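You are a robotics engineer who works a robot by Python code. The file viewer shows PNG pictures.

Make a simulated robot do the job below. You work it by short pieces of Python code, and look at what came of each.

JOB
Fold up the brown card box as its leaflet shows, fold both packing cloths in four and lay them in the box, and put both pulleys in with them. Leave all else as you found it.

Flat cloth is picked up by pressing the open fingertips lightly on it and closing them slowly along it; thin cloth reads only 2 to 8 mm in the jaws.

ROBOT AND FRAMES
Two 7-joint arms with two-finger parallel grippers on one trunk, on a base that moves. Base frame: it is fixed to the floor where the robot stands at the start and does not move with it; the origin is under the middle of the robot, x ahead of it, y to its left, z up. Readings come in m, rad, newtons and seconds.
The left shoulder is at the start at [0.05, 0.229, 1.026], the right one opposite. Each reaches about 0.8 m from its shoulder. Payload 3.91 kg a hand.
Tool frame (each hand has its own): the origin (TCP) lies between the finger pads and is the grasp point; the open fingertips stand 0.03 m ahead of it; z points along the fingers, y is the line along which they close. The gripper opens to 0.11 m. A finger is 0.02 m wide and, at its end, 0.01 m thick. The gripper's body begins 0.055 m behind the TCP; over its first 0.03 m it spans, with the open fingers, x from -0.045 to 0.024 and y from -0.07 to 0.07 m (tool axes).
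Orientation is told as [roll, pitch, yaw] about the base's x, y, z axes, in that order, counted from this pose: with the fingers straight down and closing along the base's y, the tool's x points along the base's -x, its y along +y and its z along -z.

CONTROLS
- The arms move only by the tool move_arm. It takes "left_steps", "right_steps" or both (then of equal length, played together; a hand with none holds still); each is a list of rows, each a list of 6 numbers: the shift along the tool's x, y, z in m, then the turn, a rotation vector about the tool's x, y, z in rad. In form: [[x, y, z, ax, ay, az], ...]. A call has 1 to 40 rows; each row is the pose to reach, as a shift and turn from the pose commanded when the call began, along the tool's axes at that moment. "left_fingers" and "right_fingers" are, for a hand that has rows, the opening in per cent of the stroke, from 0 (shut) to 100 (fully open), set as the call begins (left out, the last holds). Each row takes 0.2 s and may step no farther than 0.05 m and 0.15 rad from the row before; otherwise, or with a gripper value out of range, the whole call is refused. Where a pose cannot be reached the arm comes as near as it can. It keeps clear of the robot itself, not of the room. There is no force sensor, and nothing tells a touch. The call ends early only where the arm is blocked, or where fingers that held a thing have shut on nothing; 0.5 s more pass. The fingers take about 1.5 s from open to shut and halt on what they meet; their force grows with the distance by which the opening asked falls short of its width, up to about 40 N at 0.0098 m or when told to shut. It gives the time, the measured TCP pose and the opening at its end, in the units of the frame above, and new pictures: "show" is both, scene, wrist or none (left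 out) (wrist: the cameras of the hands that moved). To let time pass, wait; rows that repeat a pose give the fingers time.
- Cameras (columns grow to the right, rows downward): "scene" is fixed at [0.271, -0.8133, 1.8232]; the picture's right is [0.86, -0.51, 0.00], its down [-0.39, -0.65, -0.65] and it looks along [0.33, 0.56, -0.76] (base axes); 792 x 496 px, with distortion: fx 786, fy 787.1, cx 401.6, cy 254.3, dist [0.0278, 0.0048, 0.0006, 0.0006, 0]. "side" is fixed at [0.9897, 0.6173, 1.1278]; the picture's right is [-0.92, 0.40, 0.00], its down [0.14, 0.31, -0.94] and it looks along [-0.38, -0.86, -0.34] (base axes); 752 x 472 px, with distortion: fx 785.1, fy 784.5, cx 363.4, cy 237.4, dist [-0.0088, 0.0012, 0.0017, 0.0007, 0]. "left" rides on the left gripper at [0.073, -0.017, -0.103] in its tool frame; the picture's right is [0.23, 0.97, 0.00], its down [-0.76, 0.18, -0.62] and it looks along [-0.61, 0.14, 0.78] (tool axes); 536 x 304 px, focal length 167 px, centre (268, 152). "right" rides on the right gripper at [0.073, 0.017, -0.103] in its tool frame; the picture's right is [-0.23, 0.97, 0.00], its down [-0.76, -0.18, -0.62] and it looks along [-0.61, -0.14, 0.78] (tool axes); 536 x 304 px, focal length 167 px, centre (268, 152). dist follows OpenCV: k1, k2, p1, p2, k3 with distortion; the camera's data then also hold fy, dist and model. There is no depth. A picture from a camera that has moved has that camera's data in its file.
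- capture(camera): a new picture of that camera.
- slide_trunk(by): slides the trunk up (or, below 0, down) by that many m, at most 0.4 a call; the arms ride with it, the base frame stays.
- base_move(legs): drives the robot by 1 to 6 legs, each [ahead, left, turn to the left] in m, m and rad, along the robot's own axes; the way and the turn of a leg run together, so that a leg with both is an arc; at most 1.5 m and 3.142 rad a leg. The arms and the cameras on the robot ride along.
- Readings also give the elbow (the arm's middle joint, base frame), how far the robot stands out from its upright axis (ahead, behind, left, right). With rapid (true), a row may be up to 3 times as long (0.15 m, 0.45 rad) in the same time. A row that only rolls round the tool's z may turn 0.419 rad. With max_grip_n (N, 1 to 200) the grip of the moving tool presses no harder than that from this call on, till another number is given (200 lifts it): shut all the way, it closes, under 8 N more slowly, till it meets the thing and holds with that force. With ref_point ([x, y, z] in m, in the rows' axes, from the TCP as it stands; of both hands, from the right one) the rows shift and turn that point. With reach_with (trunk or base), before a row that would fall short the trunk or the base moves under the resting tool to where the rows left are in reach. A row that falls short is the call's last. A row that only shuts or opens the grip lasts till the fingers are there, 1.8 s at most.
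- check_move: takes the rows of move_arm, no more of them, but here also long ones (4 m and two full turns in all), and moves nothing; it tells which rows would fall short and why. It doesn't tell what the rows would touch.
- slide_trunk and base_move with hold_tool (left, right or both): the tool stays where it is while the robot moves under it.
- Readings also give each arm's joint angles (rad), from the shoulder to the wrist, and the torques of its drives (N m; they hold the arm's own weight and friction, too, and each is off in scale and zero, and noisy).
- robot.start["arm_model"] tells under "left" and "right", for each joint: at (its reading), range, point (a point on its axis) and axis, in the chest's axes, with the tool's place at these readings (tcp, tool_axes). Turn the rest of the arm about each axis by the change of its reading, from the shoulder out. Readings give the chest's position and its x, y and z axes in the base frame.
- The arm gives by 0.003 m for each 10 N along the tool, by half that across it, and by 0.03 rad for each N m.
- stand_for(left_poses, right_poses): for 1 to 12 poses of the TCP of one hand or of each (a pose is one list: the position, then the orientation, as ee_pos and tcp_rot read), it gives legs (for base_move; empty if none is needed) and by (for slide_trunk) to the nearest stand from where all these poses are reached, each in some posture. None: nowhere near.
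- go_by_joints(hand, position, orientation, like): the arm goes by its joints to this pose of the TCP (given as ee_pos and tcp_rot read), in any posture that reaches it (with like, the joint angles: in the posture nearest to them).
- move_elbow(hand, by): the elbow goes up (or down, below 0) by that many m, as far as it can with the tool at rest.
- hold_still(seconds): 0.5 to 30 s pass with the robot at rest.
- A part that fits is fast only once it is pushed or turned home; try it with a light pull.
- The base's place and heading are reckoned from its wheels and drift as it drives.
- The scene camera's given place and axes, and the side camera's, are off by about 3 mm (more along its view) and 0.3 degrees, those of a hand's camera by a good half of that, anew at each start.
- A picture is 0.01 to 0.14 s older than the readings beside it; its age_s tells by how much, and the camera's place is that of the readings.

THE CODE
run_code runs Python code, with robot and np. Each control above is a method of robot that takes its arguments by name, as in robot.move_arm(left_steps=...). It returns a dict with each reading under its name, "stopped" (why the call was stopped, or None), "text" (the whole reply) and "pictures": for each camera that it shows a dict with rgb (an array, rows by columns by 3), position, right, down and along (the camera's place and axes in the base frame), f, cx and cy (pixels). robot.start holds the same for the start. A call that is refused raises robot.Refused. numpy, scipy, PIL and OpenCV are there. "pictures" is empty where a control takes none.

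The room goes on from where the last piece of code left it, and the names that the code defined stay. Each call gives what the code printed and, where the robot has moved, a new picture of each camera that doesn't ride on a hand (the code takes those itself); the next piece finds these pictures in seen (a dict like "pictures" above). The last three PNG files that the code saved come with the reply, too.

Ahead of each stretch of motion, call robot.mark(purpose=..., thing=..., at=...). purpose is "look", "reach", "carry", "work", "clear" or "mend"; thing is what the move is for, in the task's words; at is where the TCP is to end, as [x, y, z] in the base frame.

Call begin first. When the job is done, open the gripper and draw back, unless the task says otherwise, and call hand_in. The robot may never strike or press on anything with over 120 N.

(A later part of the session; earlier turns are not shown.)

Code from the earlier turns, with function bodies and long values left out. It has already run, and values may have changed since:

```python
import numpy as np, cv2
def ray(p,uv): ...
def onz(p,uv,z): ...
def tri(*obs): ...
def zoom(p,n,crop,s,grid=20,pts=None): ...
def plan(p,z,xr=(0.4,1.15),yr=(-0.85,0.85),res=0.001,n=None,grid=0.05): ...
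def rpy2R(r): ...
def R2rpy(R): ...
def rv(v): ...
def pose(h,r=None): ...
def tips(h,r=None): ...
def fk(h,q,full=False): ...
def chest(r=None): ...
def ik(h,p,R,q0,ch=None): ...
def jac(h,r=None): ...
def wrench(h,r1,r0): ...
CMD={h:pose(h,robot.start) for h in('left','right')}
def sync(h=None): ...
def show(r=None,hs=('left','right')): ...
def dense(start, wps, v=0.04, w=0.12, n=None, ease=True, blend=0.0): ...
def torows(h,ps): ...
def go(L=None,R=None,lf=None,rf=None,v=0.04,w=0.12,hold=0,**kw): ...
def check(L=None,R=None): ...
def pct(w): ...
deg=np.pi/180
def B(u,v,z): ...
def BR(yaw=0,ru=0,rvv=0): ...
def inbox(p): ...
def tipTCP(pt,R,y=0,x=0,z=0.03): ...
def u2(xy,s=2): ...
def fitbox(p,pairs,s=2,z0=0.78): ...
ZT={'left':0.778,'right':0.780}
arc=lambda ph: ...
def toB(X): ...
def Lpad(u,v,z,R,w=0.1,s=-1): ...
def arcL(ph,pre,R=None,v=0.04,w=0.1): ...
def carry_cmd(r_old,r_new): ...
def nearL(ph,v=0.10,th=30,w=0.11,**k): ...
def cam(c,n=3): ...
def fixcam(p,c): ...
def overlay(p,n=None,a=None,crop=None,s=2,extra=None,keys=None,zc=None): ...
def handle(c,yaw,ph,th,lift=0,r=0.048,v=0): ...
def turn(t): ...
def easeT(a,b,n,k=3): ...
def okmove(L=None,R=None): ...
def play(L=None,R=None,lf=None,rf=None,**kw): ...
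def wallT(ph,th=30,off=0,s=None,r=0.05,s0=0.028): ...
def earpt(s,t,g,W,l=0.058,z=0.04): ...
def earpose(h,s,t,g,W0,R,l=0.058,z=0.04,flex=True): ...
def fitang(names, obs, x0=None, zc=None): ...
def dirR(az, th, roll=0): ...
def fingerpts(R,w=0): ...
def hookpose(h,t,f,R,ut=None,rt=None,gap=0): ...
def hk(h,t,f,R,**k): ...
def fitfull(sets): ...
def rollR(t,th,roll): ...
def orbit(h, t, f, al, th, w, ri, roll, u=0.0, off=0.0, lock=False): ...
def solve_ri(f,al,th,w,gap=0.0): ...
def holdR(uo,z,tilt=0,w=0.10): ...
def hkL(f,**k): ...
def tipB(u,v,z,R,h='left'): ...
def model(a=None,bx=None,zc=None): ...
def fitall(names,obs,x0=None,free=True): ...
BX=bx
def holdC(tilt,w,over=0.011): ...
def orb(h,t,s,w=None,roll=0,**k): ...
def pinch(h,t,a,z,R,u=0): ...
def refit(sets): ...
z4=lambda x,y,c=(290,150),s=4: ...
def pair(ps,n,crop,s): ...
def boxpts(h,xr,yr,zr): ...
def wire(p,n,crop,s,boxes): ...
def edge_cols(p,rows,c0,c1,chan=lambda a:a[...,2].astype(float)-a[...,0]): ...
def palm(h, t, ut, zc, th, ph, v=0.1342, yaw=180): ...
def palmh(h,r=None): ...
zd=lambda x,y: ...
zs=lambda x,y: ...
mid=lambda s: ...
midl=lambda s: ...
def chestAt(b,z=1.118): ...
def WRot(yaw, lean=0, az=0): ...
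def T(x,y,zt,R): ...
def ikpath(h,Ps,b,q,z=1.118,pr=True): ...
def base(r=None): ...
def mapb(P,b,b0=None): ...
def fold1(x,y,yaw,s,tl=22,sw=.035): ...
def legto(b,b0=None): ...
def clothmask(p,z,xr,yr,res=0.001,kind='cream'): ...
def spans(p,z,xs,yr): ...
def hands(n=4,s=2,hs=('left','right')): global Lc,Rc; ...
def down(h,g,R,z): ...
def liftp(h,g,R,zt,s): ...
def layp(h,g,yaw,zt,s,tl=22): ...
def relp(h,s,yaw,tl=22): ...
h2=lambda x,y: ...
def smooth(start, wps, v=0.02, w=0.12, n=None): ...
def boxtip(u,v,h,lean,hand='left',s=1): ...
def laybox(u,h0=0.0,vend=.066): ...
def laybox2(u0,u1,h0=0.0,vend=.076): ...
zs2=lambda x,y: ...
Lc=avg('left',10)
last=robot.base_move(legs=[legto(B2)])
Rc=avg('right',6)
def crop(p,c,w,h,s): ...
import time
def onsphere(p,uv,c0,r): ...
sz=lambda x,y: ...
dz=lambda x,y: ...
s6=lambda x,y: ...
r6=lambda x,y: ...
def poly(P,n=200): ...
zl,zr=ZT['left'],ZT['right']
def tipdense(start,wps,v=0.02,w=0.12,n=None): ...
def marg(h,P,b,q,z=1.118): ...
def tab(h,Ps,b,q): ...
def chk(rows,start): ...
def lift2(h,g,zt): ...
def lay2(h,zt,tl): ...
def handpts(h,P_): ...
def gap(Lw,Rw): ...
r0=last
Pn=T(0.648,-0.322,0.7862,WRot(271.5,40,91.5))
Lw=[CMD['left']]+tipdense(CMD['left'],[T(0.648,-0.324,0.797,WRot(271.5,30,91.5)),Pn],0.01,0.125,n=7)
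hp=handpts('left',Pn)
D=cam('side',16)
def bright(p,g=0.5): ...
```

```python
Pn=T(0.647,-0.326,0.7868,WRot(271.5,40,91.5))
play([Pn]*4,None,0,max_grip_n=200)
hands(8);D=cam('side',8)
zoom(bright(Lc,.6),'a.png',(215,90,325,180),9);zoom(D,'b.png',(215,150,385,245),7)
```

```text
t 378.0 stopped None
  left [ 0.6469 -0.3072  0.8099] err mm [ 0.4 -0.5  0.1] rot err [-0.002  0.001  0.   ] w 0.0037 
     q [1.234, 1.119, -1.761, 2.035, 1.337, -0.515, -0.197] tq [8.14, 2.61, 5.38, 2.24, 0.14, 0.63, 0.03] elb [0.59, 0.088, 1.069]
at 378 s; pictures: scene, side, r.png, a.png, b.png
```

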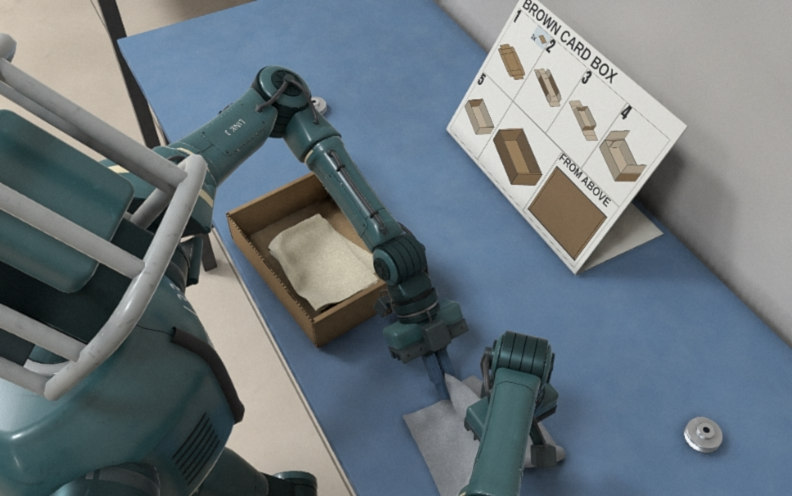

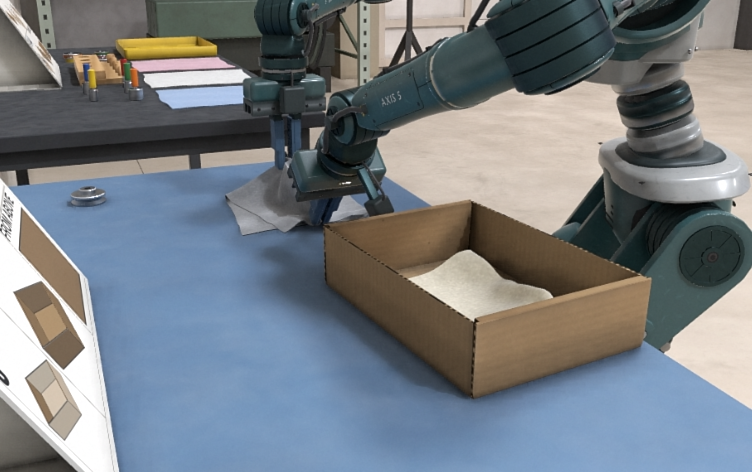

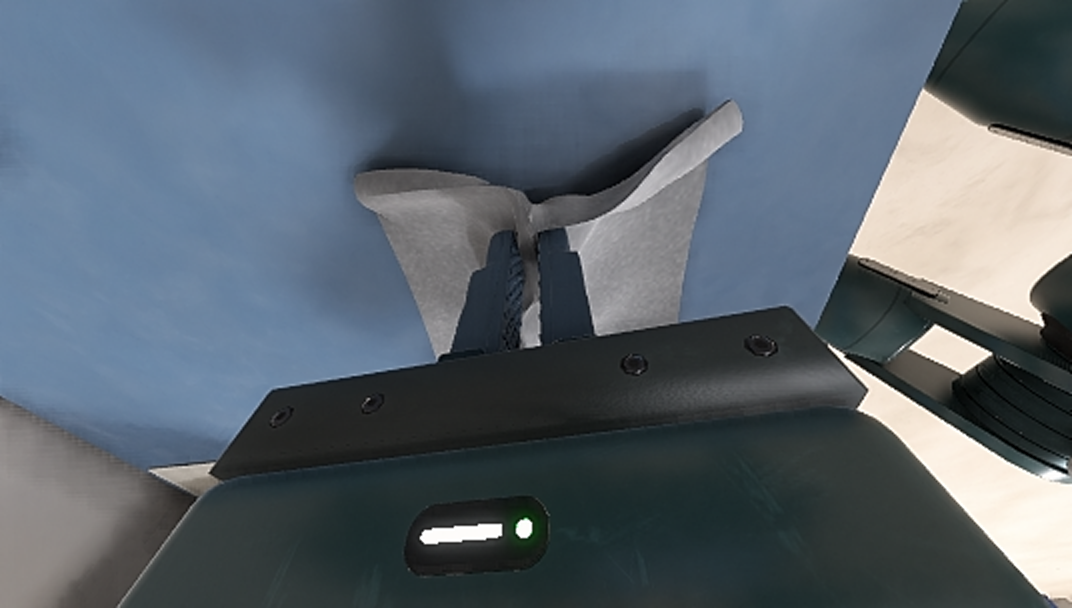

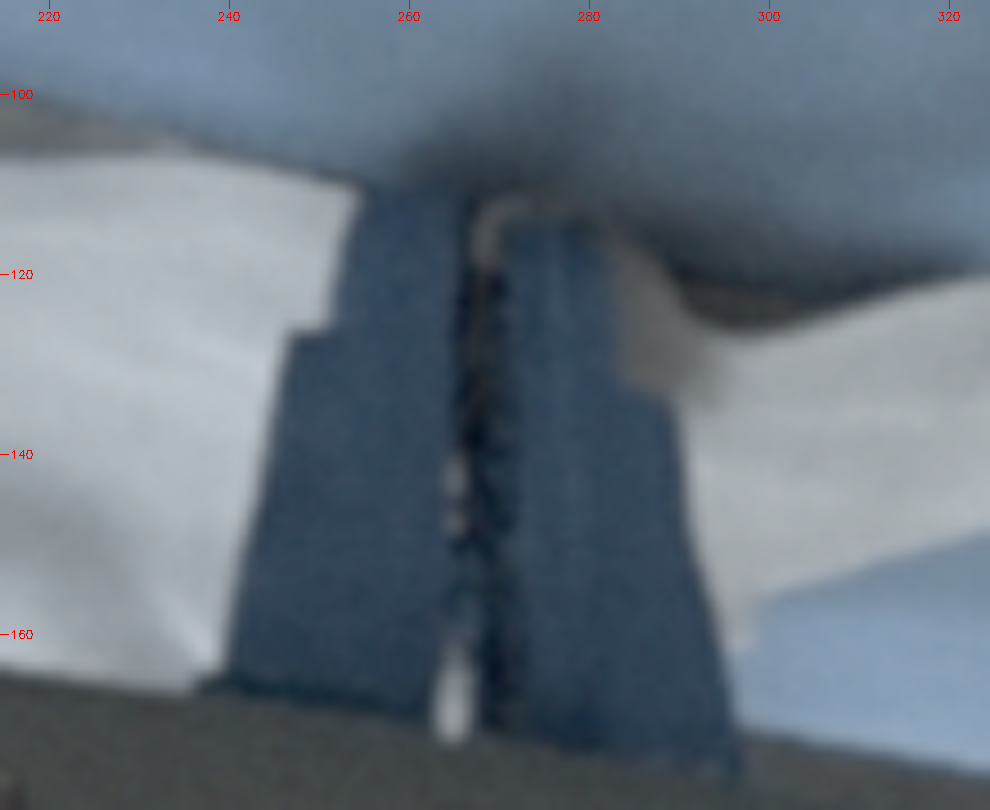

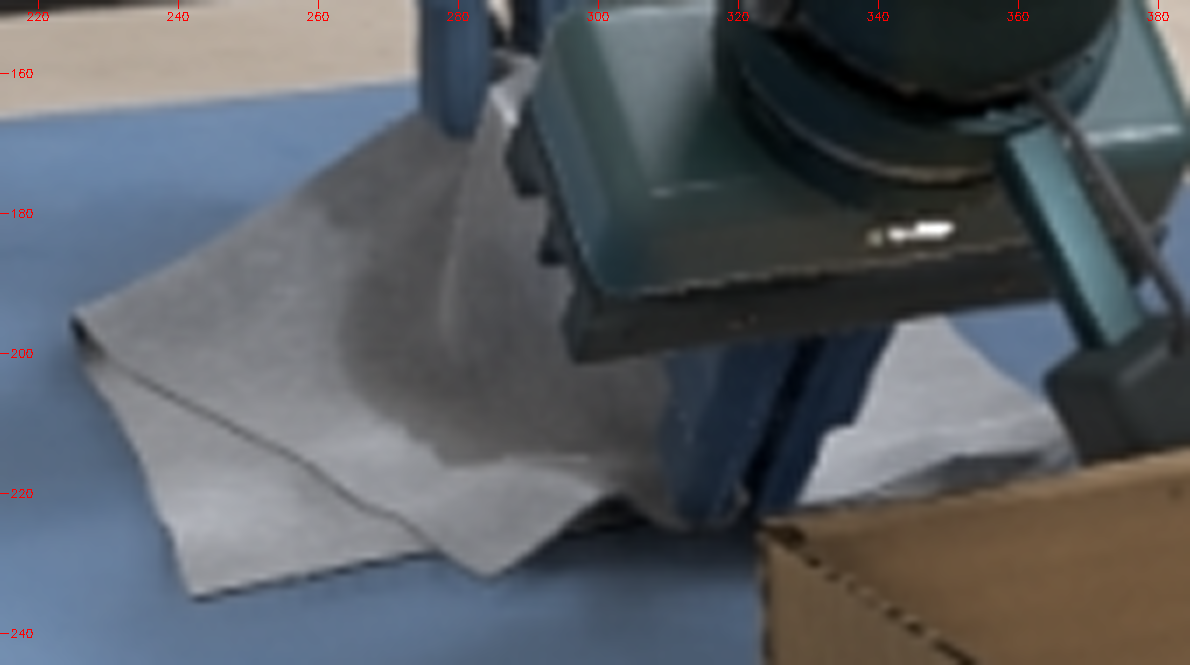

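```python
Pl=T(0.647,-0.325,zl+0.183,WRot(271.5,36,91.5));Pr=T(0.652,-0.453,zr+0.215,WRot(91.5))
robot.mark(purpose='carry',thing='grey packing cloth',at=[float(x) for x in Pl[0]])
Lw=tipdense(CMD['left'],[Pl],n=13);Rw=tipdense(CMD['right'],[Pr],n=13)
play(Lw,Rw)
time.sleep(1.5)
hands(2);D=cam('side',2);S=cam('scene',2)
zoom(D,'a.png',(230,30,400,200),6);zoom(S,'b.png',(400,280,600,480),5)
```

```text
t 380.9 stopped None
  left [ 0.6463 -0.3071  0.9854] err mm [-0.2  0.3  0.1] rot err [-0.001 -0.005  0.002] w 0.0037 
     q [1.616, 1.18, -1.564, 2.19, 1.676, -0.976, -0.112] tq [8.37, -0.39, 5.99, -0.02, 0.21, 0.62, 0.01] elb [0.587, 0.1, 1.129]
  right [ 0.6513 -0.4533  1.0247] err mm [-0.7 -0.3 -0.3] rot err [-0.007  0.004  0.   ] w 0.01 
     q [1.758, 0.082, -1.534, 1.274, -1.41, 1.681, 2.309] tq [15.74, 0.07, 4.02, -1.26, 0.02, 0.13, -0.09] elb [0.4229, -0.6439, 1.181]
at 381 s; pictures: scene, side, r.png, a.png, b.png
```

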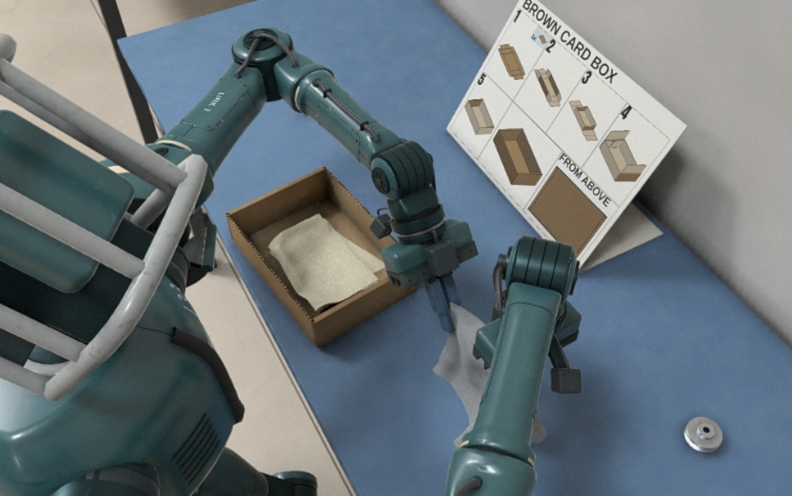

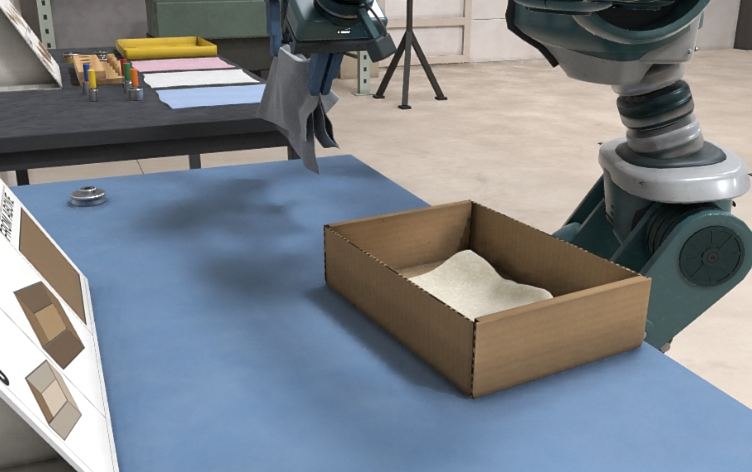

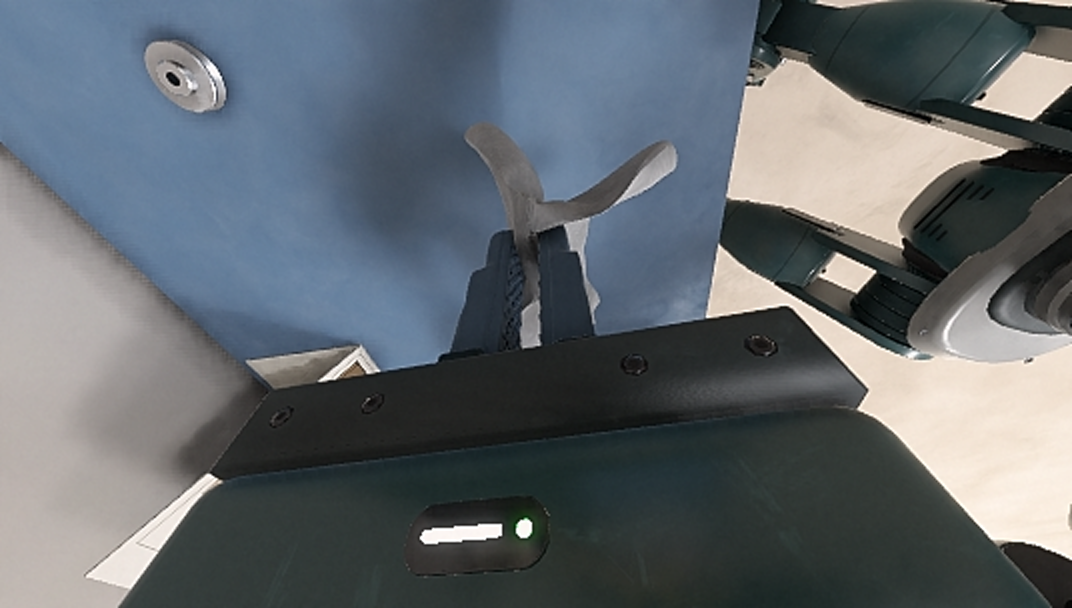

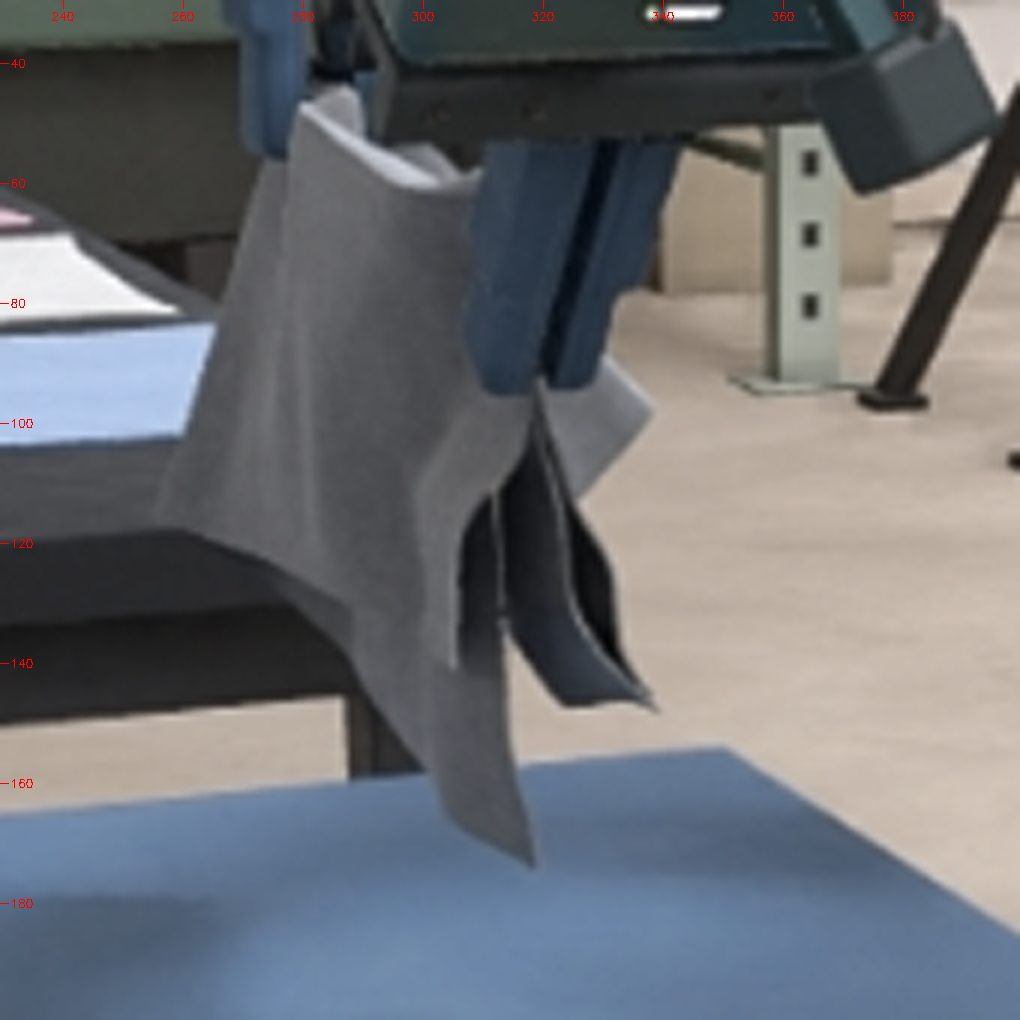

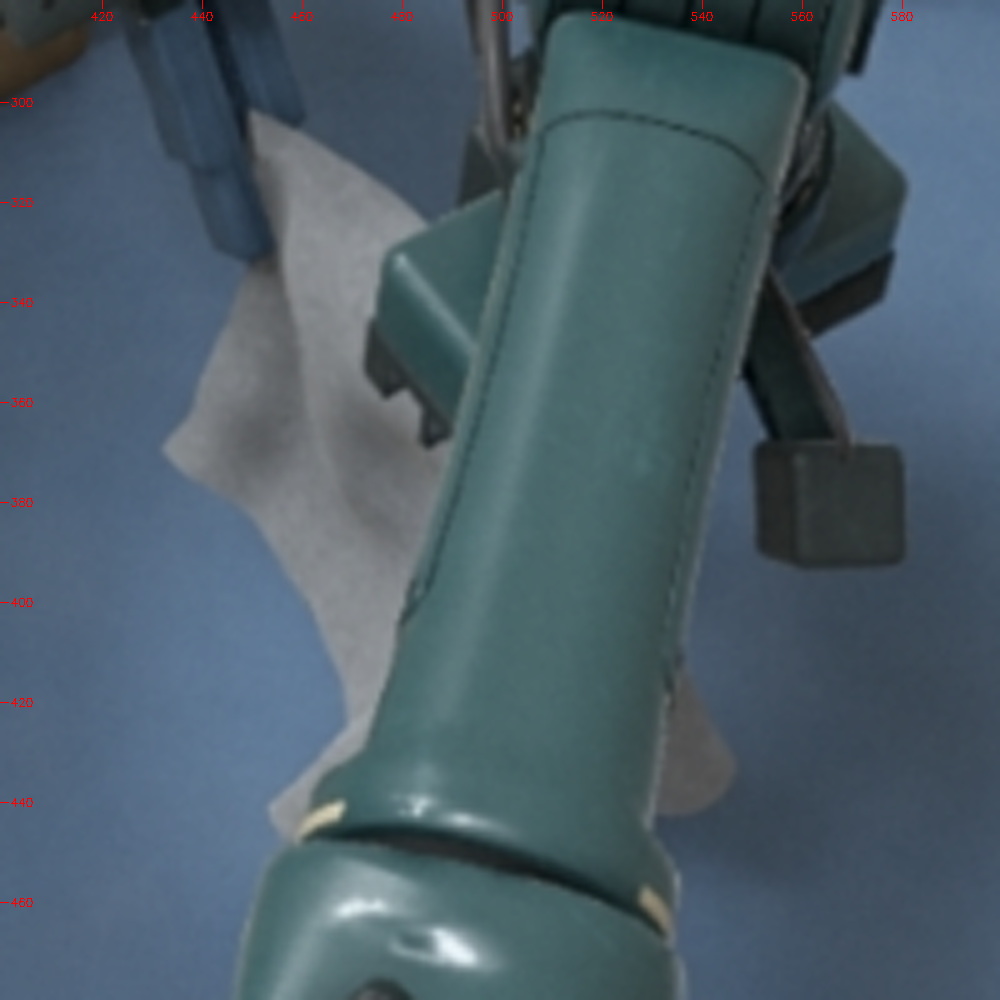

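```python
def ony(p,uv,y):
    o,v=ray(p,uv);return o+v*(y-o[1])/v[1]
print('lowest',ony(D,(318.5,174),-0.315).round(3))
print('flare -x',tri((Rc,h2(676,155)),(D,(338,98))),'flare +x',tri((Rc,h2(470,132)),(D,(256,117))))
print(BX)
qL=np.array(last['left_joint angles']);qR=np.array(last['right_joint angles'])
def leanR(yaw,side,fw):
    # side: lean toward +v, fw: lean toward +u (box axes)
    yb=BX['yaw'];eu=np.array([np.cos(yb),np.sin(yb),0]);ev=np.array([-np.sin(yb),np.cos(yb),0])
    return rv(ev*fw*deg)@rv(-eu*side*deg)@WRot(yaw+np.degrees(yb))
def BT(h,u,v,hh,side,fw): 
    R=leanR(270 if h=='left' else 90,side,fw);return (tipTCP(B(u,v,ZT[h]+hh),R),R)
for b in[(.225,-.13,-4),(.21,-.13,-4),(.21,-.12,-8),(.2,-.13,0),(.23,-.14,-8)]:
    b=np.array([b[0],b[1],b[2]*deg]);print(b.round(3))
    print('  L',tab('left',[BT('left',-.01,.046,.16,34,0),BT('left',-.07,.046,.10,32,0),BT('left',.03,.046,.028,28,6)],b,qL)[0],'| pulley',tab('left',[T(.77,.368,.785,WRot(270)),T(.61,.045,.81,WRot(270))],b,qL)[0])
    print('  R',tab('right',[BT('right',-.01,-.082,.19,0,0),BT('right',-.07,-.082,.135,0,0),BT('right',.05,-.082,.03,0,10)],b,qR)[0],'| pulley',[tab('right',[T(.93,-.56,.787,WRot(162,l,162))],b,qR)[0] for l in(15,20,25,30)])
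```

```text
lowest [ 0.646 -0.315  0.853]
flare -x (array([ 0.56277098, -0.45886393,  0.92379104]), [0.0032784517839620103, 0.0032784517839618585]) flare +x (array([ 0.68024651, -0.49124538,  0.90065128]), [0.0032919169807080627, 0.003291916980708036])
{'c': array([ 0.60172832, -0.00159762,  0.        ]), 'yaw': 0.09075712110370514}
[ 0.225 -0.13  -0.07 ]
  L 0.25/j4 0.06/j4 0.56/j4 | pulley 0.71/j6 0.41/j4
  R 0.02/j7 0.02/j7 0.21/j2 | pulley ['-1.00/j4', '-1.00/j4', '-1.00/j4', '0.26/j4']
[ 0.21 -0.13 -0.07]
  L 0.31/j4 0.11/j4 0.62/j4 | pulley 0.70/j6 0.47/j4
  R 0.07/j7 0.02/j7 0.21/j2 | pulley ['-1.00/j4', '-1.00/j4', '-1.00/j4', '-1.00/j4']
[ 0.21 -0.12 -0.14]
  L 0.25/j4 0.05/j4 0.55/j4 | pulley 0.72/j6 0.41/j4
  R 0.12/j7 0.02/j7 0.17/j2 | pulley ['-1.00/j4', '-1.00/j4', '-1.00/j4', '-1.00/j4']
[ 0.2  -0.13  0.  ]
  L 0.40/j4 0.19/j4 0.72/j4 | pulley 0.51/j4 0.57/j4
  R 0.05/j7 0.02/j7 0.29/j2 | pulley ['-1.00/j4', '-1.00/j4', '-1.00/j4', '-1.00/j4']
[ 0.23 -0.14 -0.14]
  L 0.19/j4 -1.00/j4 0.49/j4 | pulley 0.73/j6 0.33/j4
  R 0.05/j7 0.02/j7 0.11/j2 | pulley ['-1.00/j4', '-1.00/j4', '-1.00/j4', '-1.00/j4']
at 381 s; pictures: none, as the robot has not moved
```

```python
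for b in[(.17,-.13,-8),(.15,-.13,-8),(.15,-.08,-12),(.15,-.13,-4),(.13,-.13,-6),(.16,-.16,-4),(.16,-.06,-15),(.16,-.1,-6)]:
    b=np.array([b[0],b[1],b[2]*deg]);m=base();A=rv([0,0,b[2]-m[2]])
    cen=np.r_[b[:2],0]+A@(np.array([.65,-.389,0])-np.r_[m[:2],0])
    print(b.round(3),'centre after ride',cen[:2].round(3),'leg',np.round(legto(b),3))
    print('  L',tab('left',[BT('left',0,.046,.16,34,0),BT('left',-.06,.046,.10,32,0),BT('left',.03,.046,.028,28,6)],b,qL)[0],'  R',tab('right',[BT('right',0,-.082,.19,0,0),BT('right',-.06,-.082,.135,0,0),BT('right',.055,-.082,.03,0,8)],b,qR)[0])
```

```text
[ 0.17 -0.13 -0.14] centre after ride [ 0.63 -0.1 ] leg [-0.074  0.135  0.303]
  L 0.44/j4 0.23/j4 0.72/j4   R 0.29/j7 0.07/j7 0.07/j2
[ 0.15 -0.13 -0.14] centre after ride [ 0.61 -0.1 ] leg [-0.093  0.129  0.303]
  L 0.52/j4 0.30/j4 0.80/j4   R 0.29/j2 0.14/j7 -1.00/j2
[ 0.15  -0.08  -0.209] centre after ride [ 0.611 -0.082] leg [-0.114  0.173  0.234]
  L 0.44/j4 0.22/j4 0.72/j4   R 0.35/j2 0.21/j7 0.03/j2
[ 0.15 -0.13 -0.07] centre after ride [ 0.607 -0.068] leg [-0.089  0.133  0.373]
  L 0.58/j4 0.36/j4 0.87/j4   R 0.30/j7 0.09/j7 0.13/j2
[ 0.13  -0.13  -0.105] centre after ride [ 0.589 -0.084] leg [-0.11   0.126  0.338]
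  L 0.63/j4 0.41/j4 0.93/j4   R 0.30/j2 0.18/j7 -1.00/j2
[ 0.16 -0.16 -0.07] centre after ride [ 0.617 -0.098] leg [-0.071  0.106  0.373]
  L 0.57/j4 0.35/j4 0.85/j4   R 0.27/j7 0.05/j7 0.03/j2
[ 0.16  -0.06  -0.262] centre after ride [ 0.62  -0.086] leg [-0.116  0.192  0.181]
  L 0.35/j4 0.15/j4 0.63/j4   R 0.35/j2 0.24/j7 0.06/j2
[ 0.16  -0.1   -0.105] centre after ride [ 0.619 -0.054] leg [-0.09   0.163  0.338]
  L 0.49/j4 0.28/j4 0.78/j4   R 0.30/j7 0.09/j7 0.22/j2
at 381 s; pictures: none, as the robot has not moved
```

```python
B6=np.array([.148,-.048,-9*deg])
print('L',tab('left',[BT('left',0,.046,.16,34,0),BT('left',-.06,.046,.10,32,0),BT('left',.03,.046,.028,28,6)],B6,qL)[0],'  R',tab('right',[BT('right',0,-.082,.19,0,0),BT('right',-.06,-.082,.135,0,0),BT('right',.055,-.082,.03,0,8)],B6,qR)[0])
tipof=lambda P_:P_[0]+P_[1][:,2]*.03
tl_,tr_=tipof(CMD['left']),tipof(CMD['right']);cen=(tl_+tr_)/2;print(tl_,tr_,np.degrees(np.arctan2(*(tl_-tr_)[[1,0]])))
A=rv([0,0,-13*deg])
mv=lambda P_:(cen+A@(P_[0]-cen)+[0,0,.03],A@P_[1])
robot.mark(purpose='carry',thing='grey packing cloth',at=[0.60,0.06,1.015])
play(dense(CMD['left'],[mv(CMD['left'])],n=4),dense(CMD['right'],[mv(CMD['right'])],n=4))
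last=robot.base_move(legs=[legto(B6)]);sync();print(last['stopped'],base(),CMD['left'][0],CMD['right'][0],last['left_gripper_width'],last['right_gripper_width'])
time.sleep(1.0)
hands(3);S=cam('scene',2);D=cam('side',2)
```

```text
L 0.48/j4 0.27/j4 0.78/j4   R 0.37/j6 0.21/j7 0.26/j2
[ 0.647 -0.325  0.961] [ 0.652 -0.453  0.995] 92.2369790634377
t 383.3 stopped None
  left [ 0.665  -0.3086  1.0141] err mm [ 0.   0.2 -1.2] rot err [-0.    -0.002  0.003] w 0.0037 
     q [1.628, 1.124, -1.485, 2.012, 1.927, -1.115, -0.483] tq [8.8, 0.3, 5.89, -0.44, 0.33, 0.54, -0.09] elb [0.597, 0.086, 1.1331]
  right [ 0.6367 -0.4521  1.0541] err mm [-0.8 -0.2 -0.9] rot err [-0.005  0.001 -0.   ] w 0.01 
     q [1.813, 0.108, -1.51, 1.325, -1.36, 1.716, 2.571] tq [15.06, 0.31, 3.95, -1.2, -0.02, 0.03, -0.04] elb [0.4159, -0.6502, 1.198]
None [ 0.1414 -0.046  -0.15  ] [0.5985 0.0611 1.0144] [ 0.6133 -0.0845  1.0543] 0.0037 0.01
at 386 s; pictures: scene, side, l.png, r.png
```

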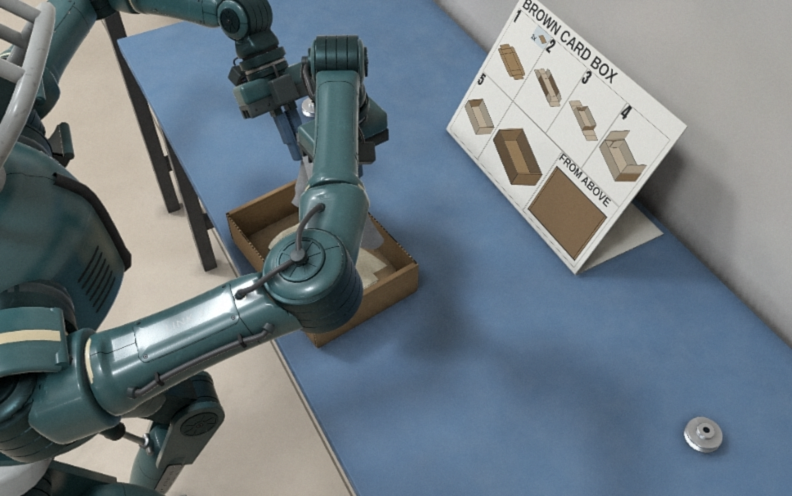

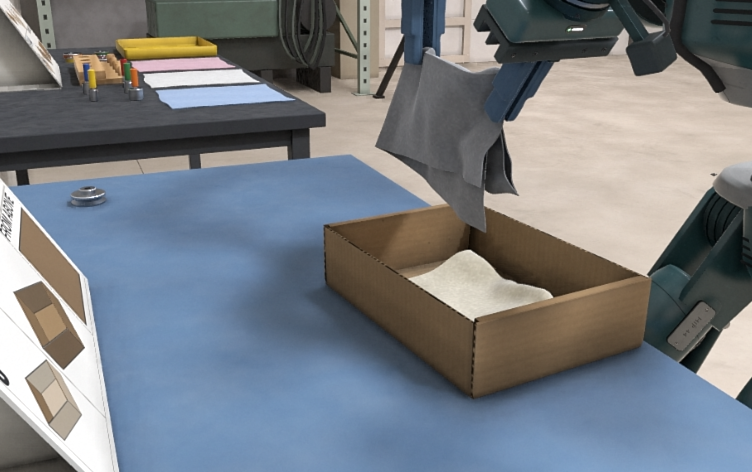

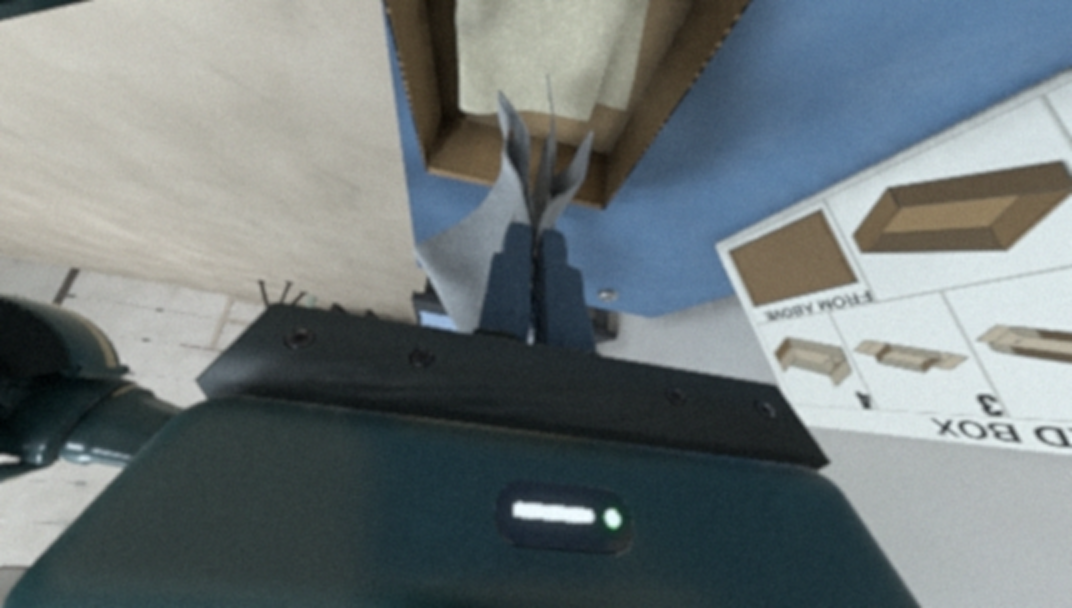

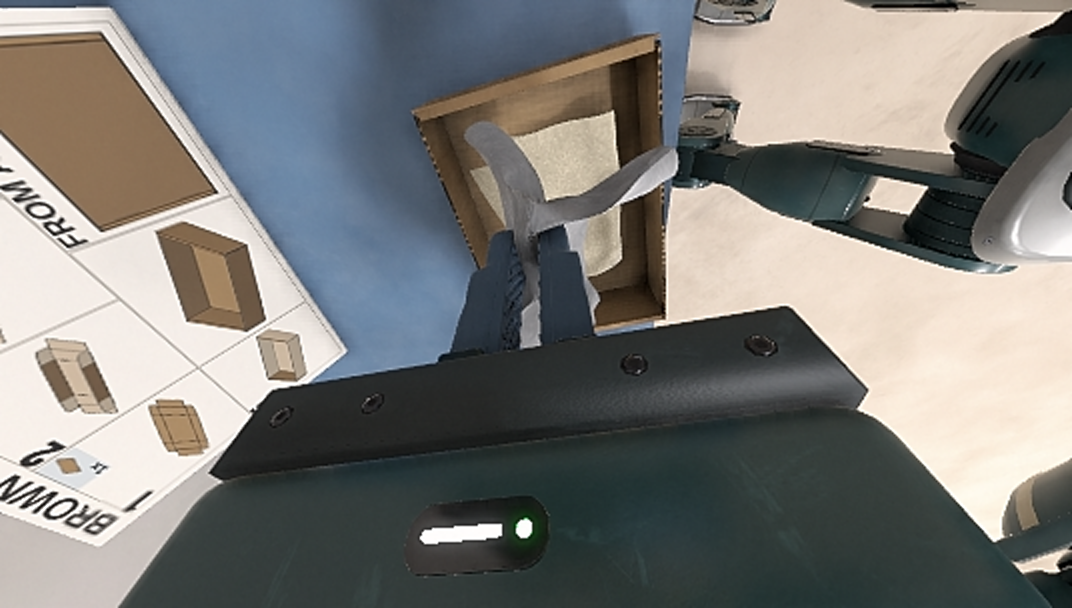

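```python
hands(6)
zoom(Rc,'a.png',(195,5,350,175),6)
for uv in[(412,111),(658,33),(666,317)]:
    X=onz(Rc,h2(*uv),zr+.070);print('R',X.round(4),np.round(toB(X),4))
for uv in[(426,173),(605,208),(388,20),(740,15)]:
    X=onz(Lc,h2(*uv),zl+.070);print('L',X.round(4),np.round(toB(X),4))
S=cam('scene',3)
for uv in[(227,213),(314,321),(418,264)]:
    X=onz(S,uv,0.85);print('S',X.round(4),np.round(toB(X),4))
print(np.round(toB(tipof(CMD['left'])),4),np.round(toB(tipof(CMD['right'])),4))
```

```text
R [ 0.7074 -0.1309  0.85  ] [ 0.0935 -0.1383  0.85  ]
R [ 0.515  -0.1531  0.85  ] [-0.1001 -0.1431  0.85  ]
R [0.4831 0.1204 0.85  ] [-0.1071  0.1323  0.85  ]
L [ 0.5167 -0.1434  0.848 ] [-0.0975 -0.1336  0.848 ]
L [ 0.7055 -0.1161  0.848 ] [ 0.093  -0.1234  0.848 ]
L [0.4998 0.0025 0.848 ] [-0.1012  0.0133  0.848 ]
L [0.6863 0.076  0.848 ] [0.0913 0.0696 0.848 ]
S [0.4904 0.1217 0.85  ] [-0.0997  0.1329  0.85  ]
S [ 0.5156 -0.1537  0.85  ] [-0.0995 -0.1437  0.85  ]
S [ 0.7086 -0.1393  0.85  ] [ 0.0939 -0.1468  0.85  ]
[0.0026 0.0451 0.9901] [ 0.004  -0.0838  1.0243]
at 386 s; pictures: l.png, r.png, a.png
```

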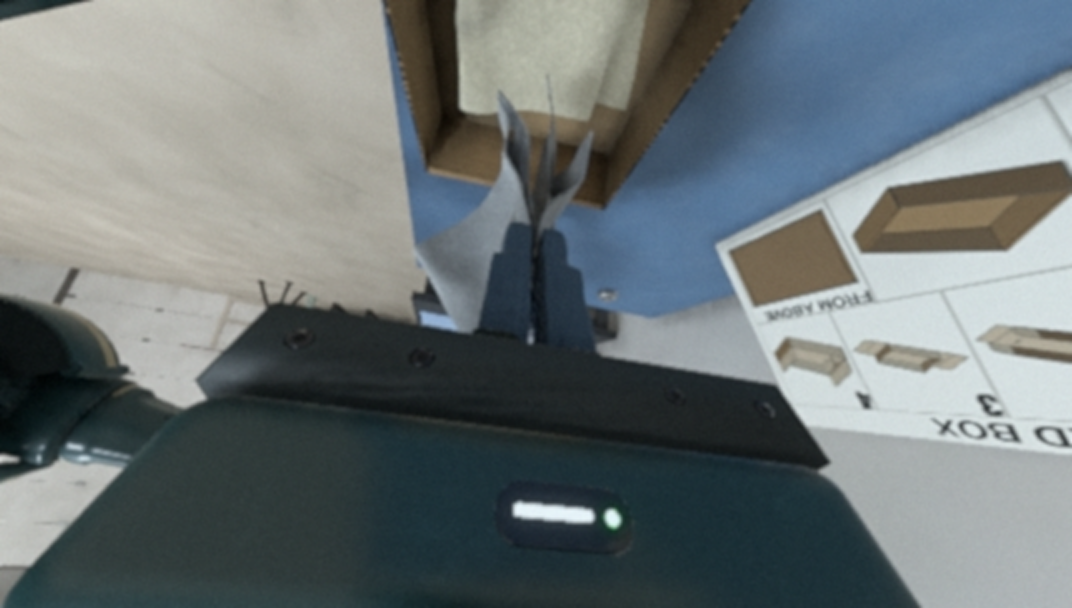

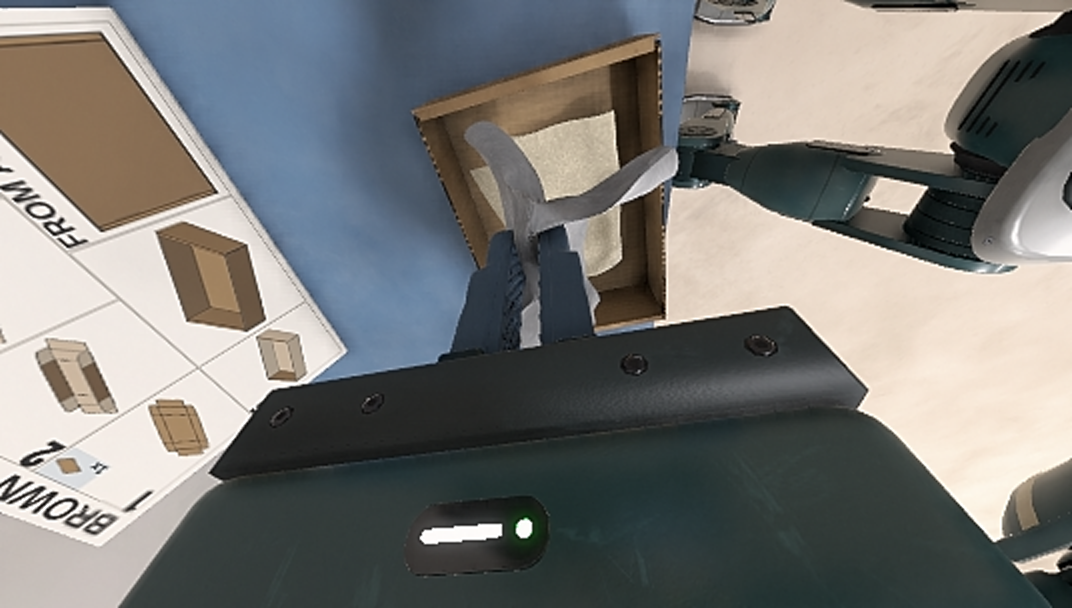

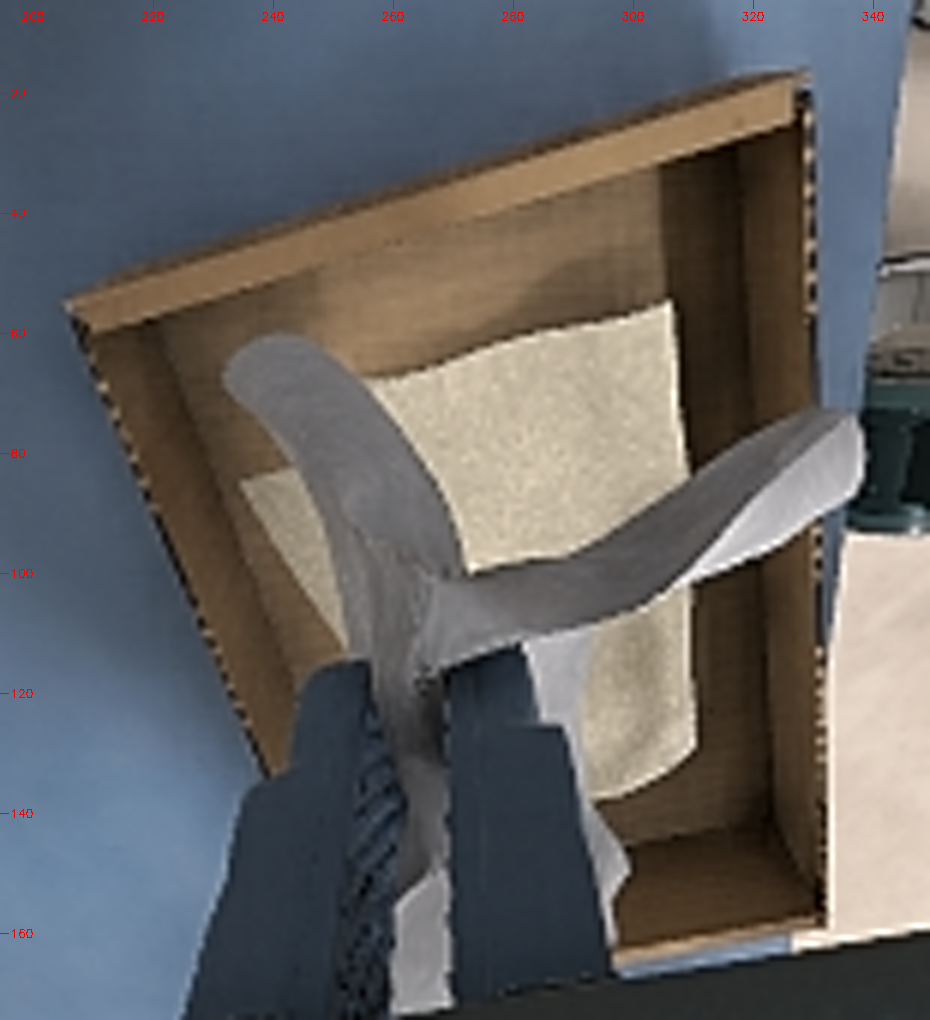

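```python
BX['c']=np.array(B(-.006,-.002,0));BX['c'][2]=0;BX['yaw']+=1.3*deg;print(BX)
def allpts(h,P_,w):
    g=lambda xs,ys,zs:np.stack(np.meshgrid(xs,ys,zs),-1).reshape(-1,3);l=np.linspace
    f=[g([-.01,0,.01],[s*w/2,s*(w/2+.011)],l(0,.03,5)) for s in(1,-1)]+[g([-.013,0,.013],[s*w/2,s*(w/2+.017)],l(-.055,0,8)) for s in(1,-1)]
    b=g(l(-.028,.024,6),l(-.07,.07,20),[-.055,-.07,-.085]);s=-1 if h=='left' else 1
    c=g(l(.053,.1,5),s*.017+l(-.022,.022,4),l(-.135,-.085,5));k=g([-.045],l(-.025,.025,4),[-.055,-.085])
    return np.vstack(f+[b,c,k])@P_[1].T+P_[0]
def wallgap(h,P_,w):
    X=allpts(h,P_,w);d=(X-BX['c'])@rv([0,0,BX['yaw']]);d[:,2]=X[:,2]-ZT[h];a=np.abs(d);o=[]
    for lo,hi in(([.094,0,0],[.097,.138,.07]),([0,.1295,0],[.097,.138,.07])):
        e=np.maximum(np.maximum(np.array(lo)-a,a-np.array(hi)),0);o.append(np.linalg.norm(e,axis=1).min())
    return round(float(min(o)),3)
vL,vR=.052,-.076
LP=[(-.062,.135,35,10),(-.066,.108,34,16),(-.045,.082,33,20),(-.012,.054,31,20),(.020,.036,29,16),(.036,.028,27,10)]
RP=[(-.052,.165,0,10),(-.055,.136,0,14),(-.030,.108,0,17),(.008,.072,0,17),(.042,.044,0,13),(.056,.031,0,9)]
Lk=[BT('left',u,vL,h,s,f) for u,h,s,f in LP];Rk=[BT('right',u,vR,h,s,f) for u,h,s,f in RP]
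print([wallgap('left',P_,.006) for P_ in Lk],[wallgap('right',P_,.013) for P_ in Rk],gap(Lk,Rk))
print([round(float(np.linalg.norm(tipof(a)+[0,0,.032]-tipof(b))),3) for a,b in zip(Lk,Rk)])
def seq(start,ks,ns):
    o=[];a=start
    for k,n in zip(ks,ns):
        f=lambda P:(tipof(P),P[1]);o+=[(p-R[:,2]*.03,R) for p,R in dense(f(a),[f(k)],n=n,ease=False)];a=k
    return o
ns=[7,3,3,3,3,2];Lw=seq(CMD['left'],Lk,ns);Rw=seq(CMD['right'],Rk,ns);print(okmove(Lw,Rw))
```

```text
{'c': array([ 0.59593427, -0.00413318,  0.        ]), 'yaw': 0.11344640137963143}
[0.064, 0.039, 0.036, 0.021, 0.009, 0.013] [0.101, 0.074, 0.055, 0.044, 0.021, 0.008] [0.095, 0.093, 0.091, 0.086, 0.082, 0.078]
[0.128, 0.128, 0.129, 0.13, 0.132, 0.132]
(True, 'every row is in reach')
at 386 s; pictures: scene, side
```

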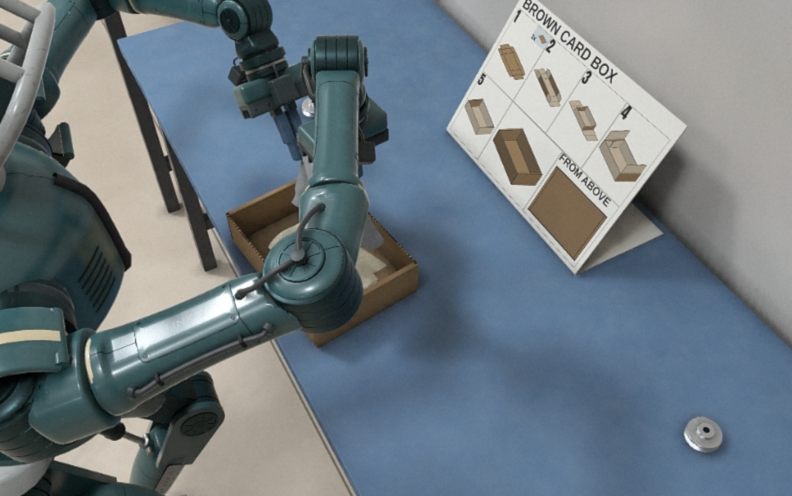

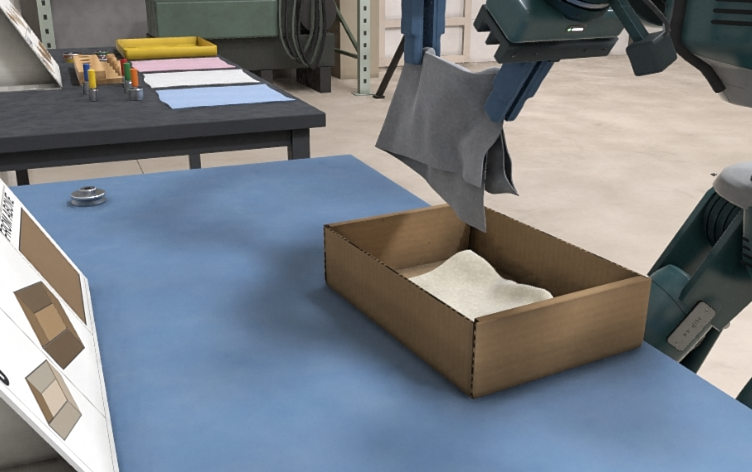

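```python
robot.mark(purpose='carry',thing='grey packing cloth',at=[float(x) for x in Lk[-1][0]])
play(Lw[:10],Rw[:10])
hands(2);D=cam('side',2)
zoom(D,'a.png',(330,110,660,350),4)
```

```text
t 389.5 stopped None
  left [0.5297 0.056  0.911 ] err mm [ 0.3 -1.5  1.1] rot err [-0.    -0.004 -0.001] w 0.0037 
     q [1.4, 1.159, -1.583, 2.112, 1.922, -1.009, -0.436] tq [8.39, 1.73, 5.73, 1.11, 0.63, 0.26, 0.02] elb [0.41, 0.425, 1.0981]
  right [ 0.5571 -0.0869  0.9447] err mm [-0.  -1.9 -0.4] rot err [ 0.005 -0.007 -0.001] w 0.01 
     q [1.613, 0.141, -1.6, 1.457, -1.319, 1.665, 2.632] tq [15.36, 0.17, 4.01, -0.33, 0.11, 0.19, -0.01] elb [0.4649, -0.3499, 1.1351]
at 390 s; pictures: scene, side, l.png, r.png, a.png
```

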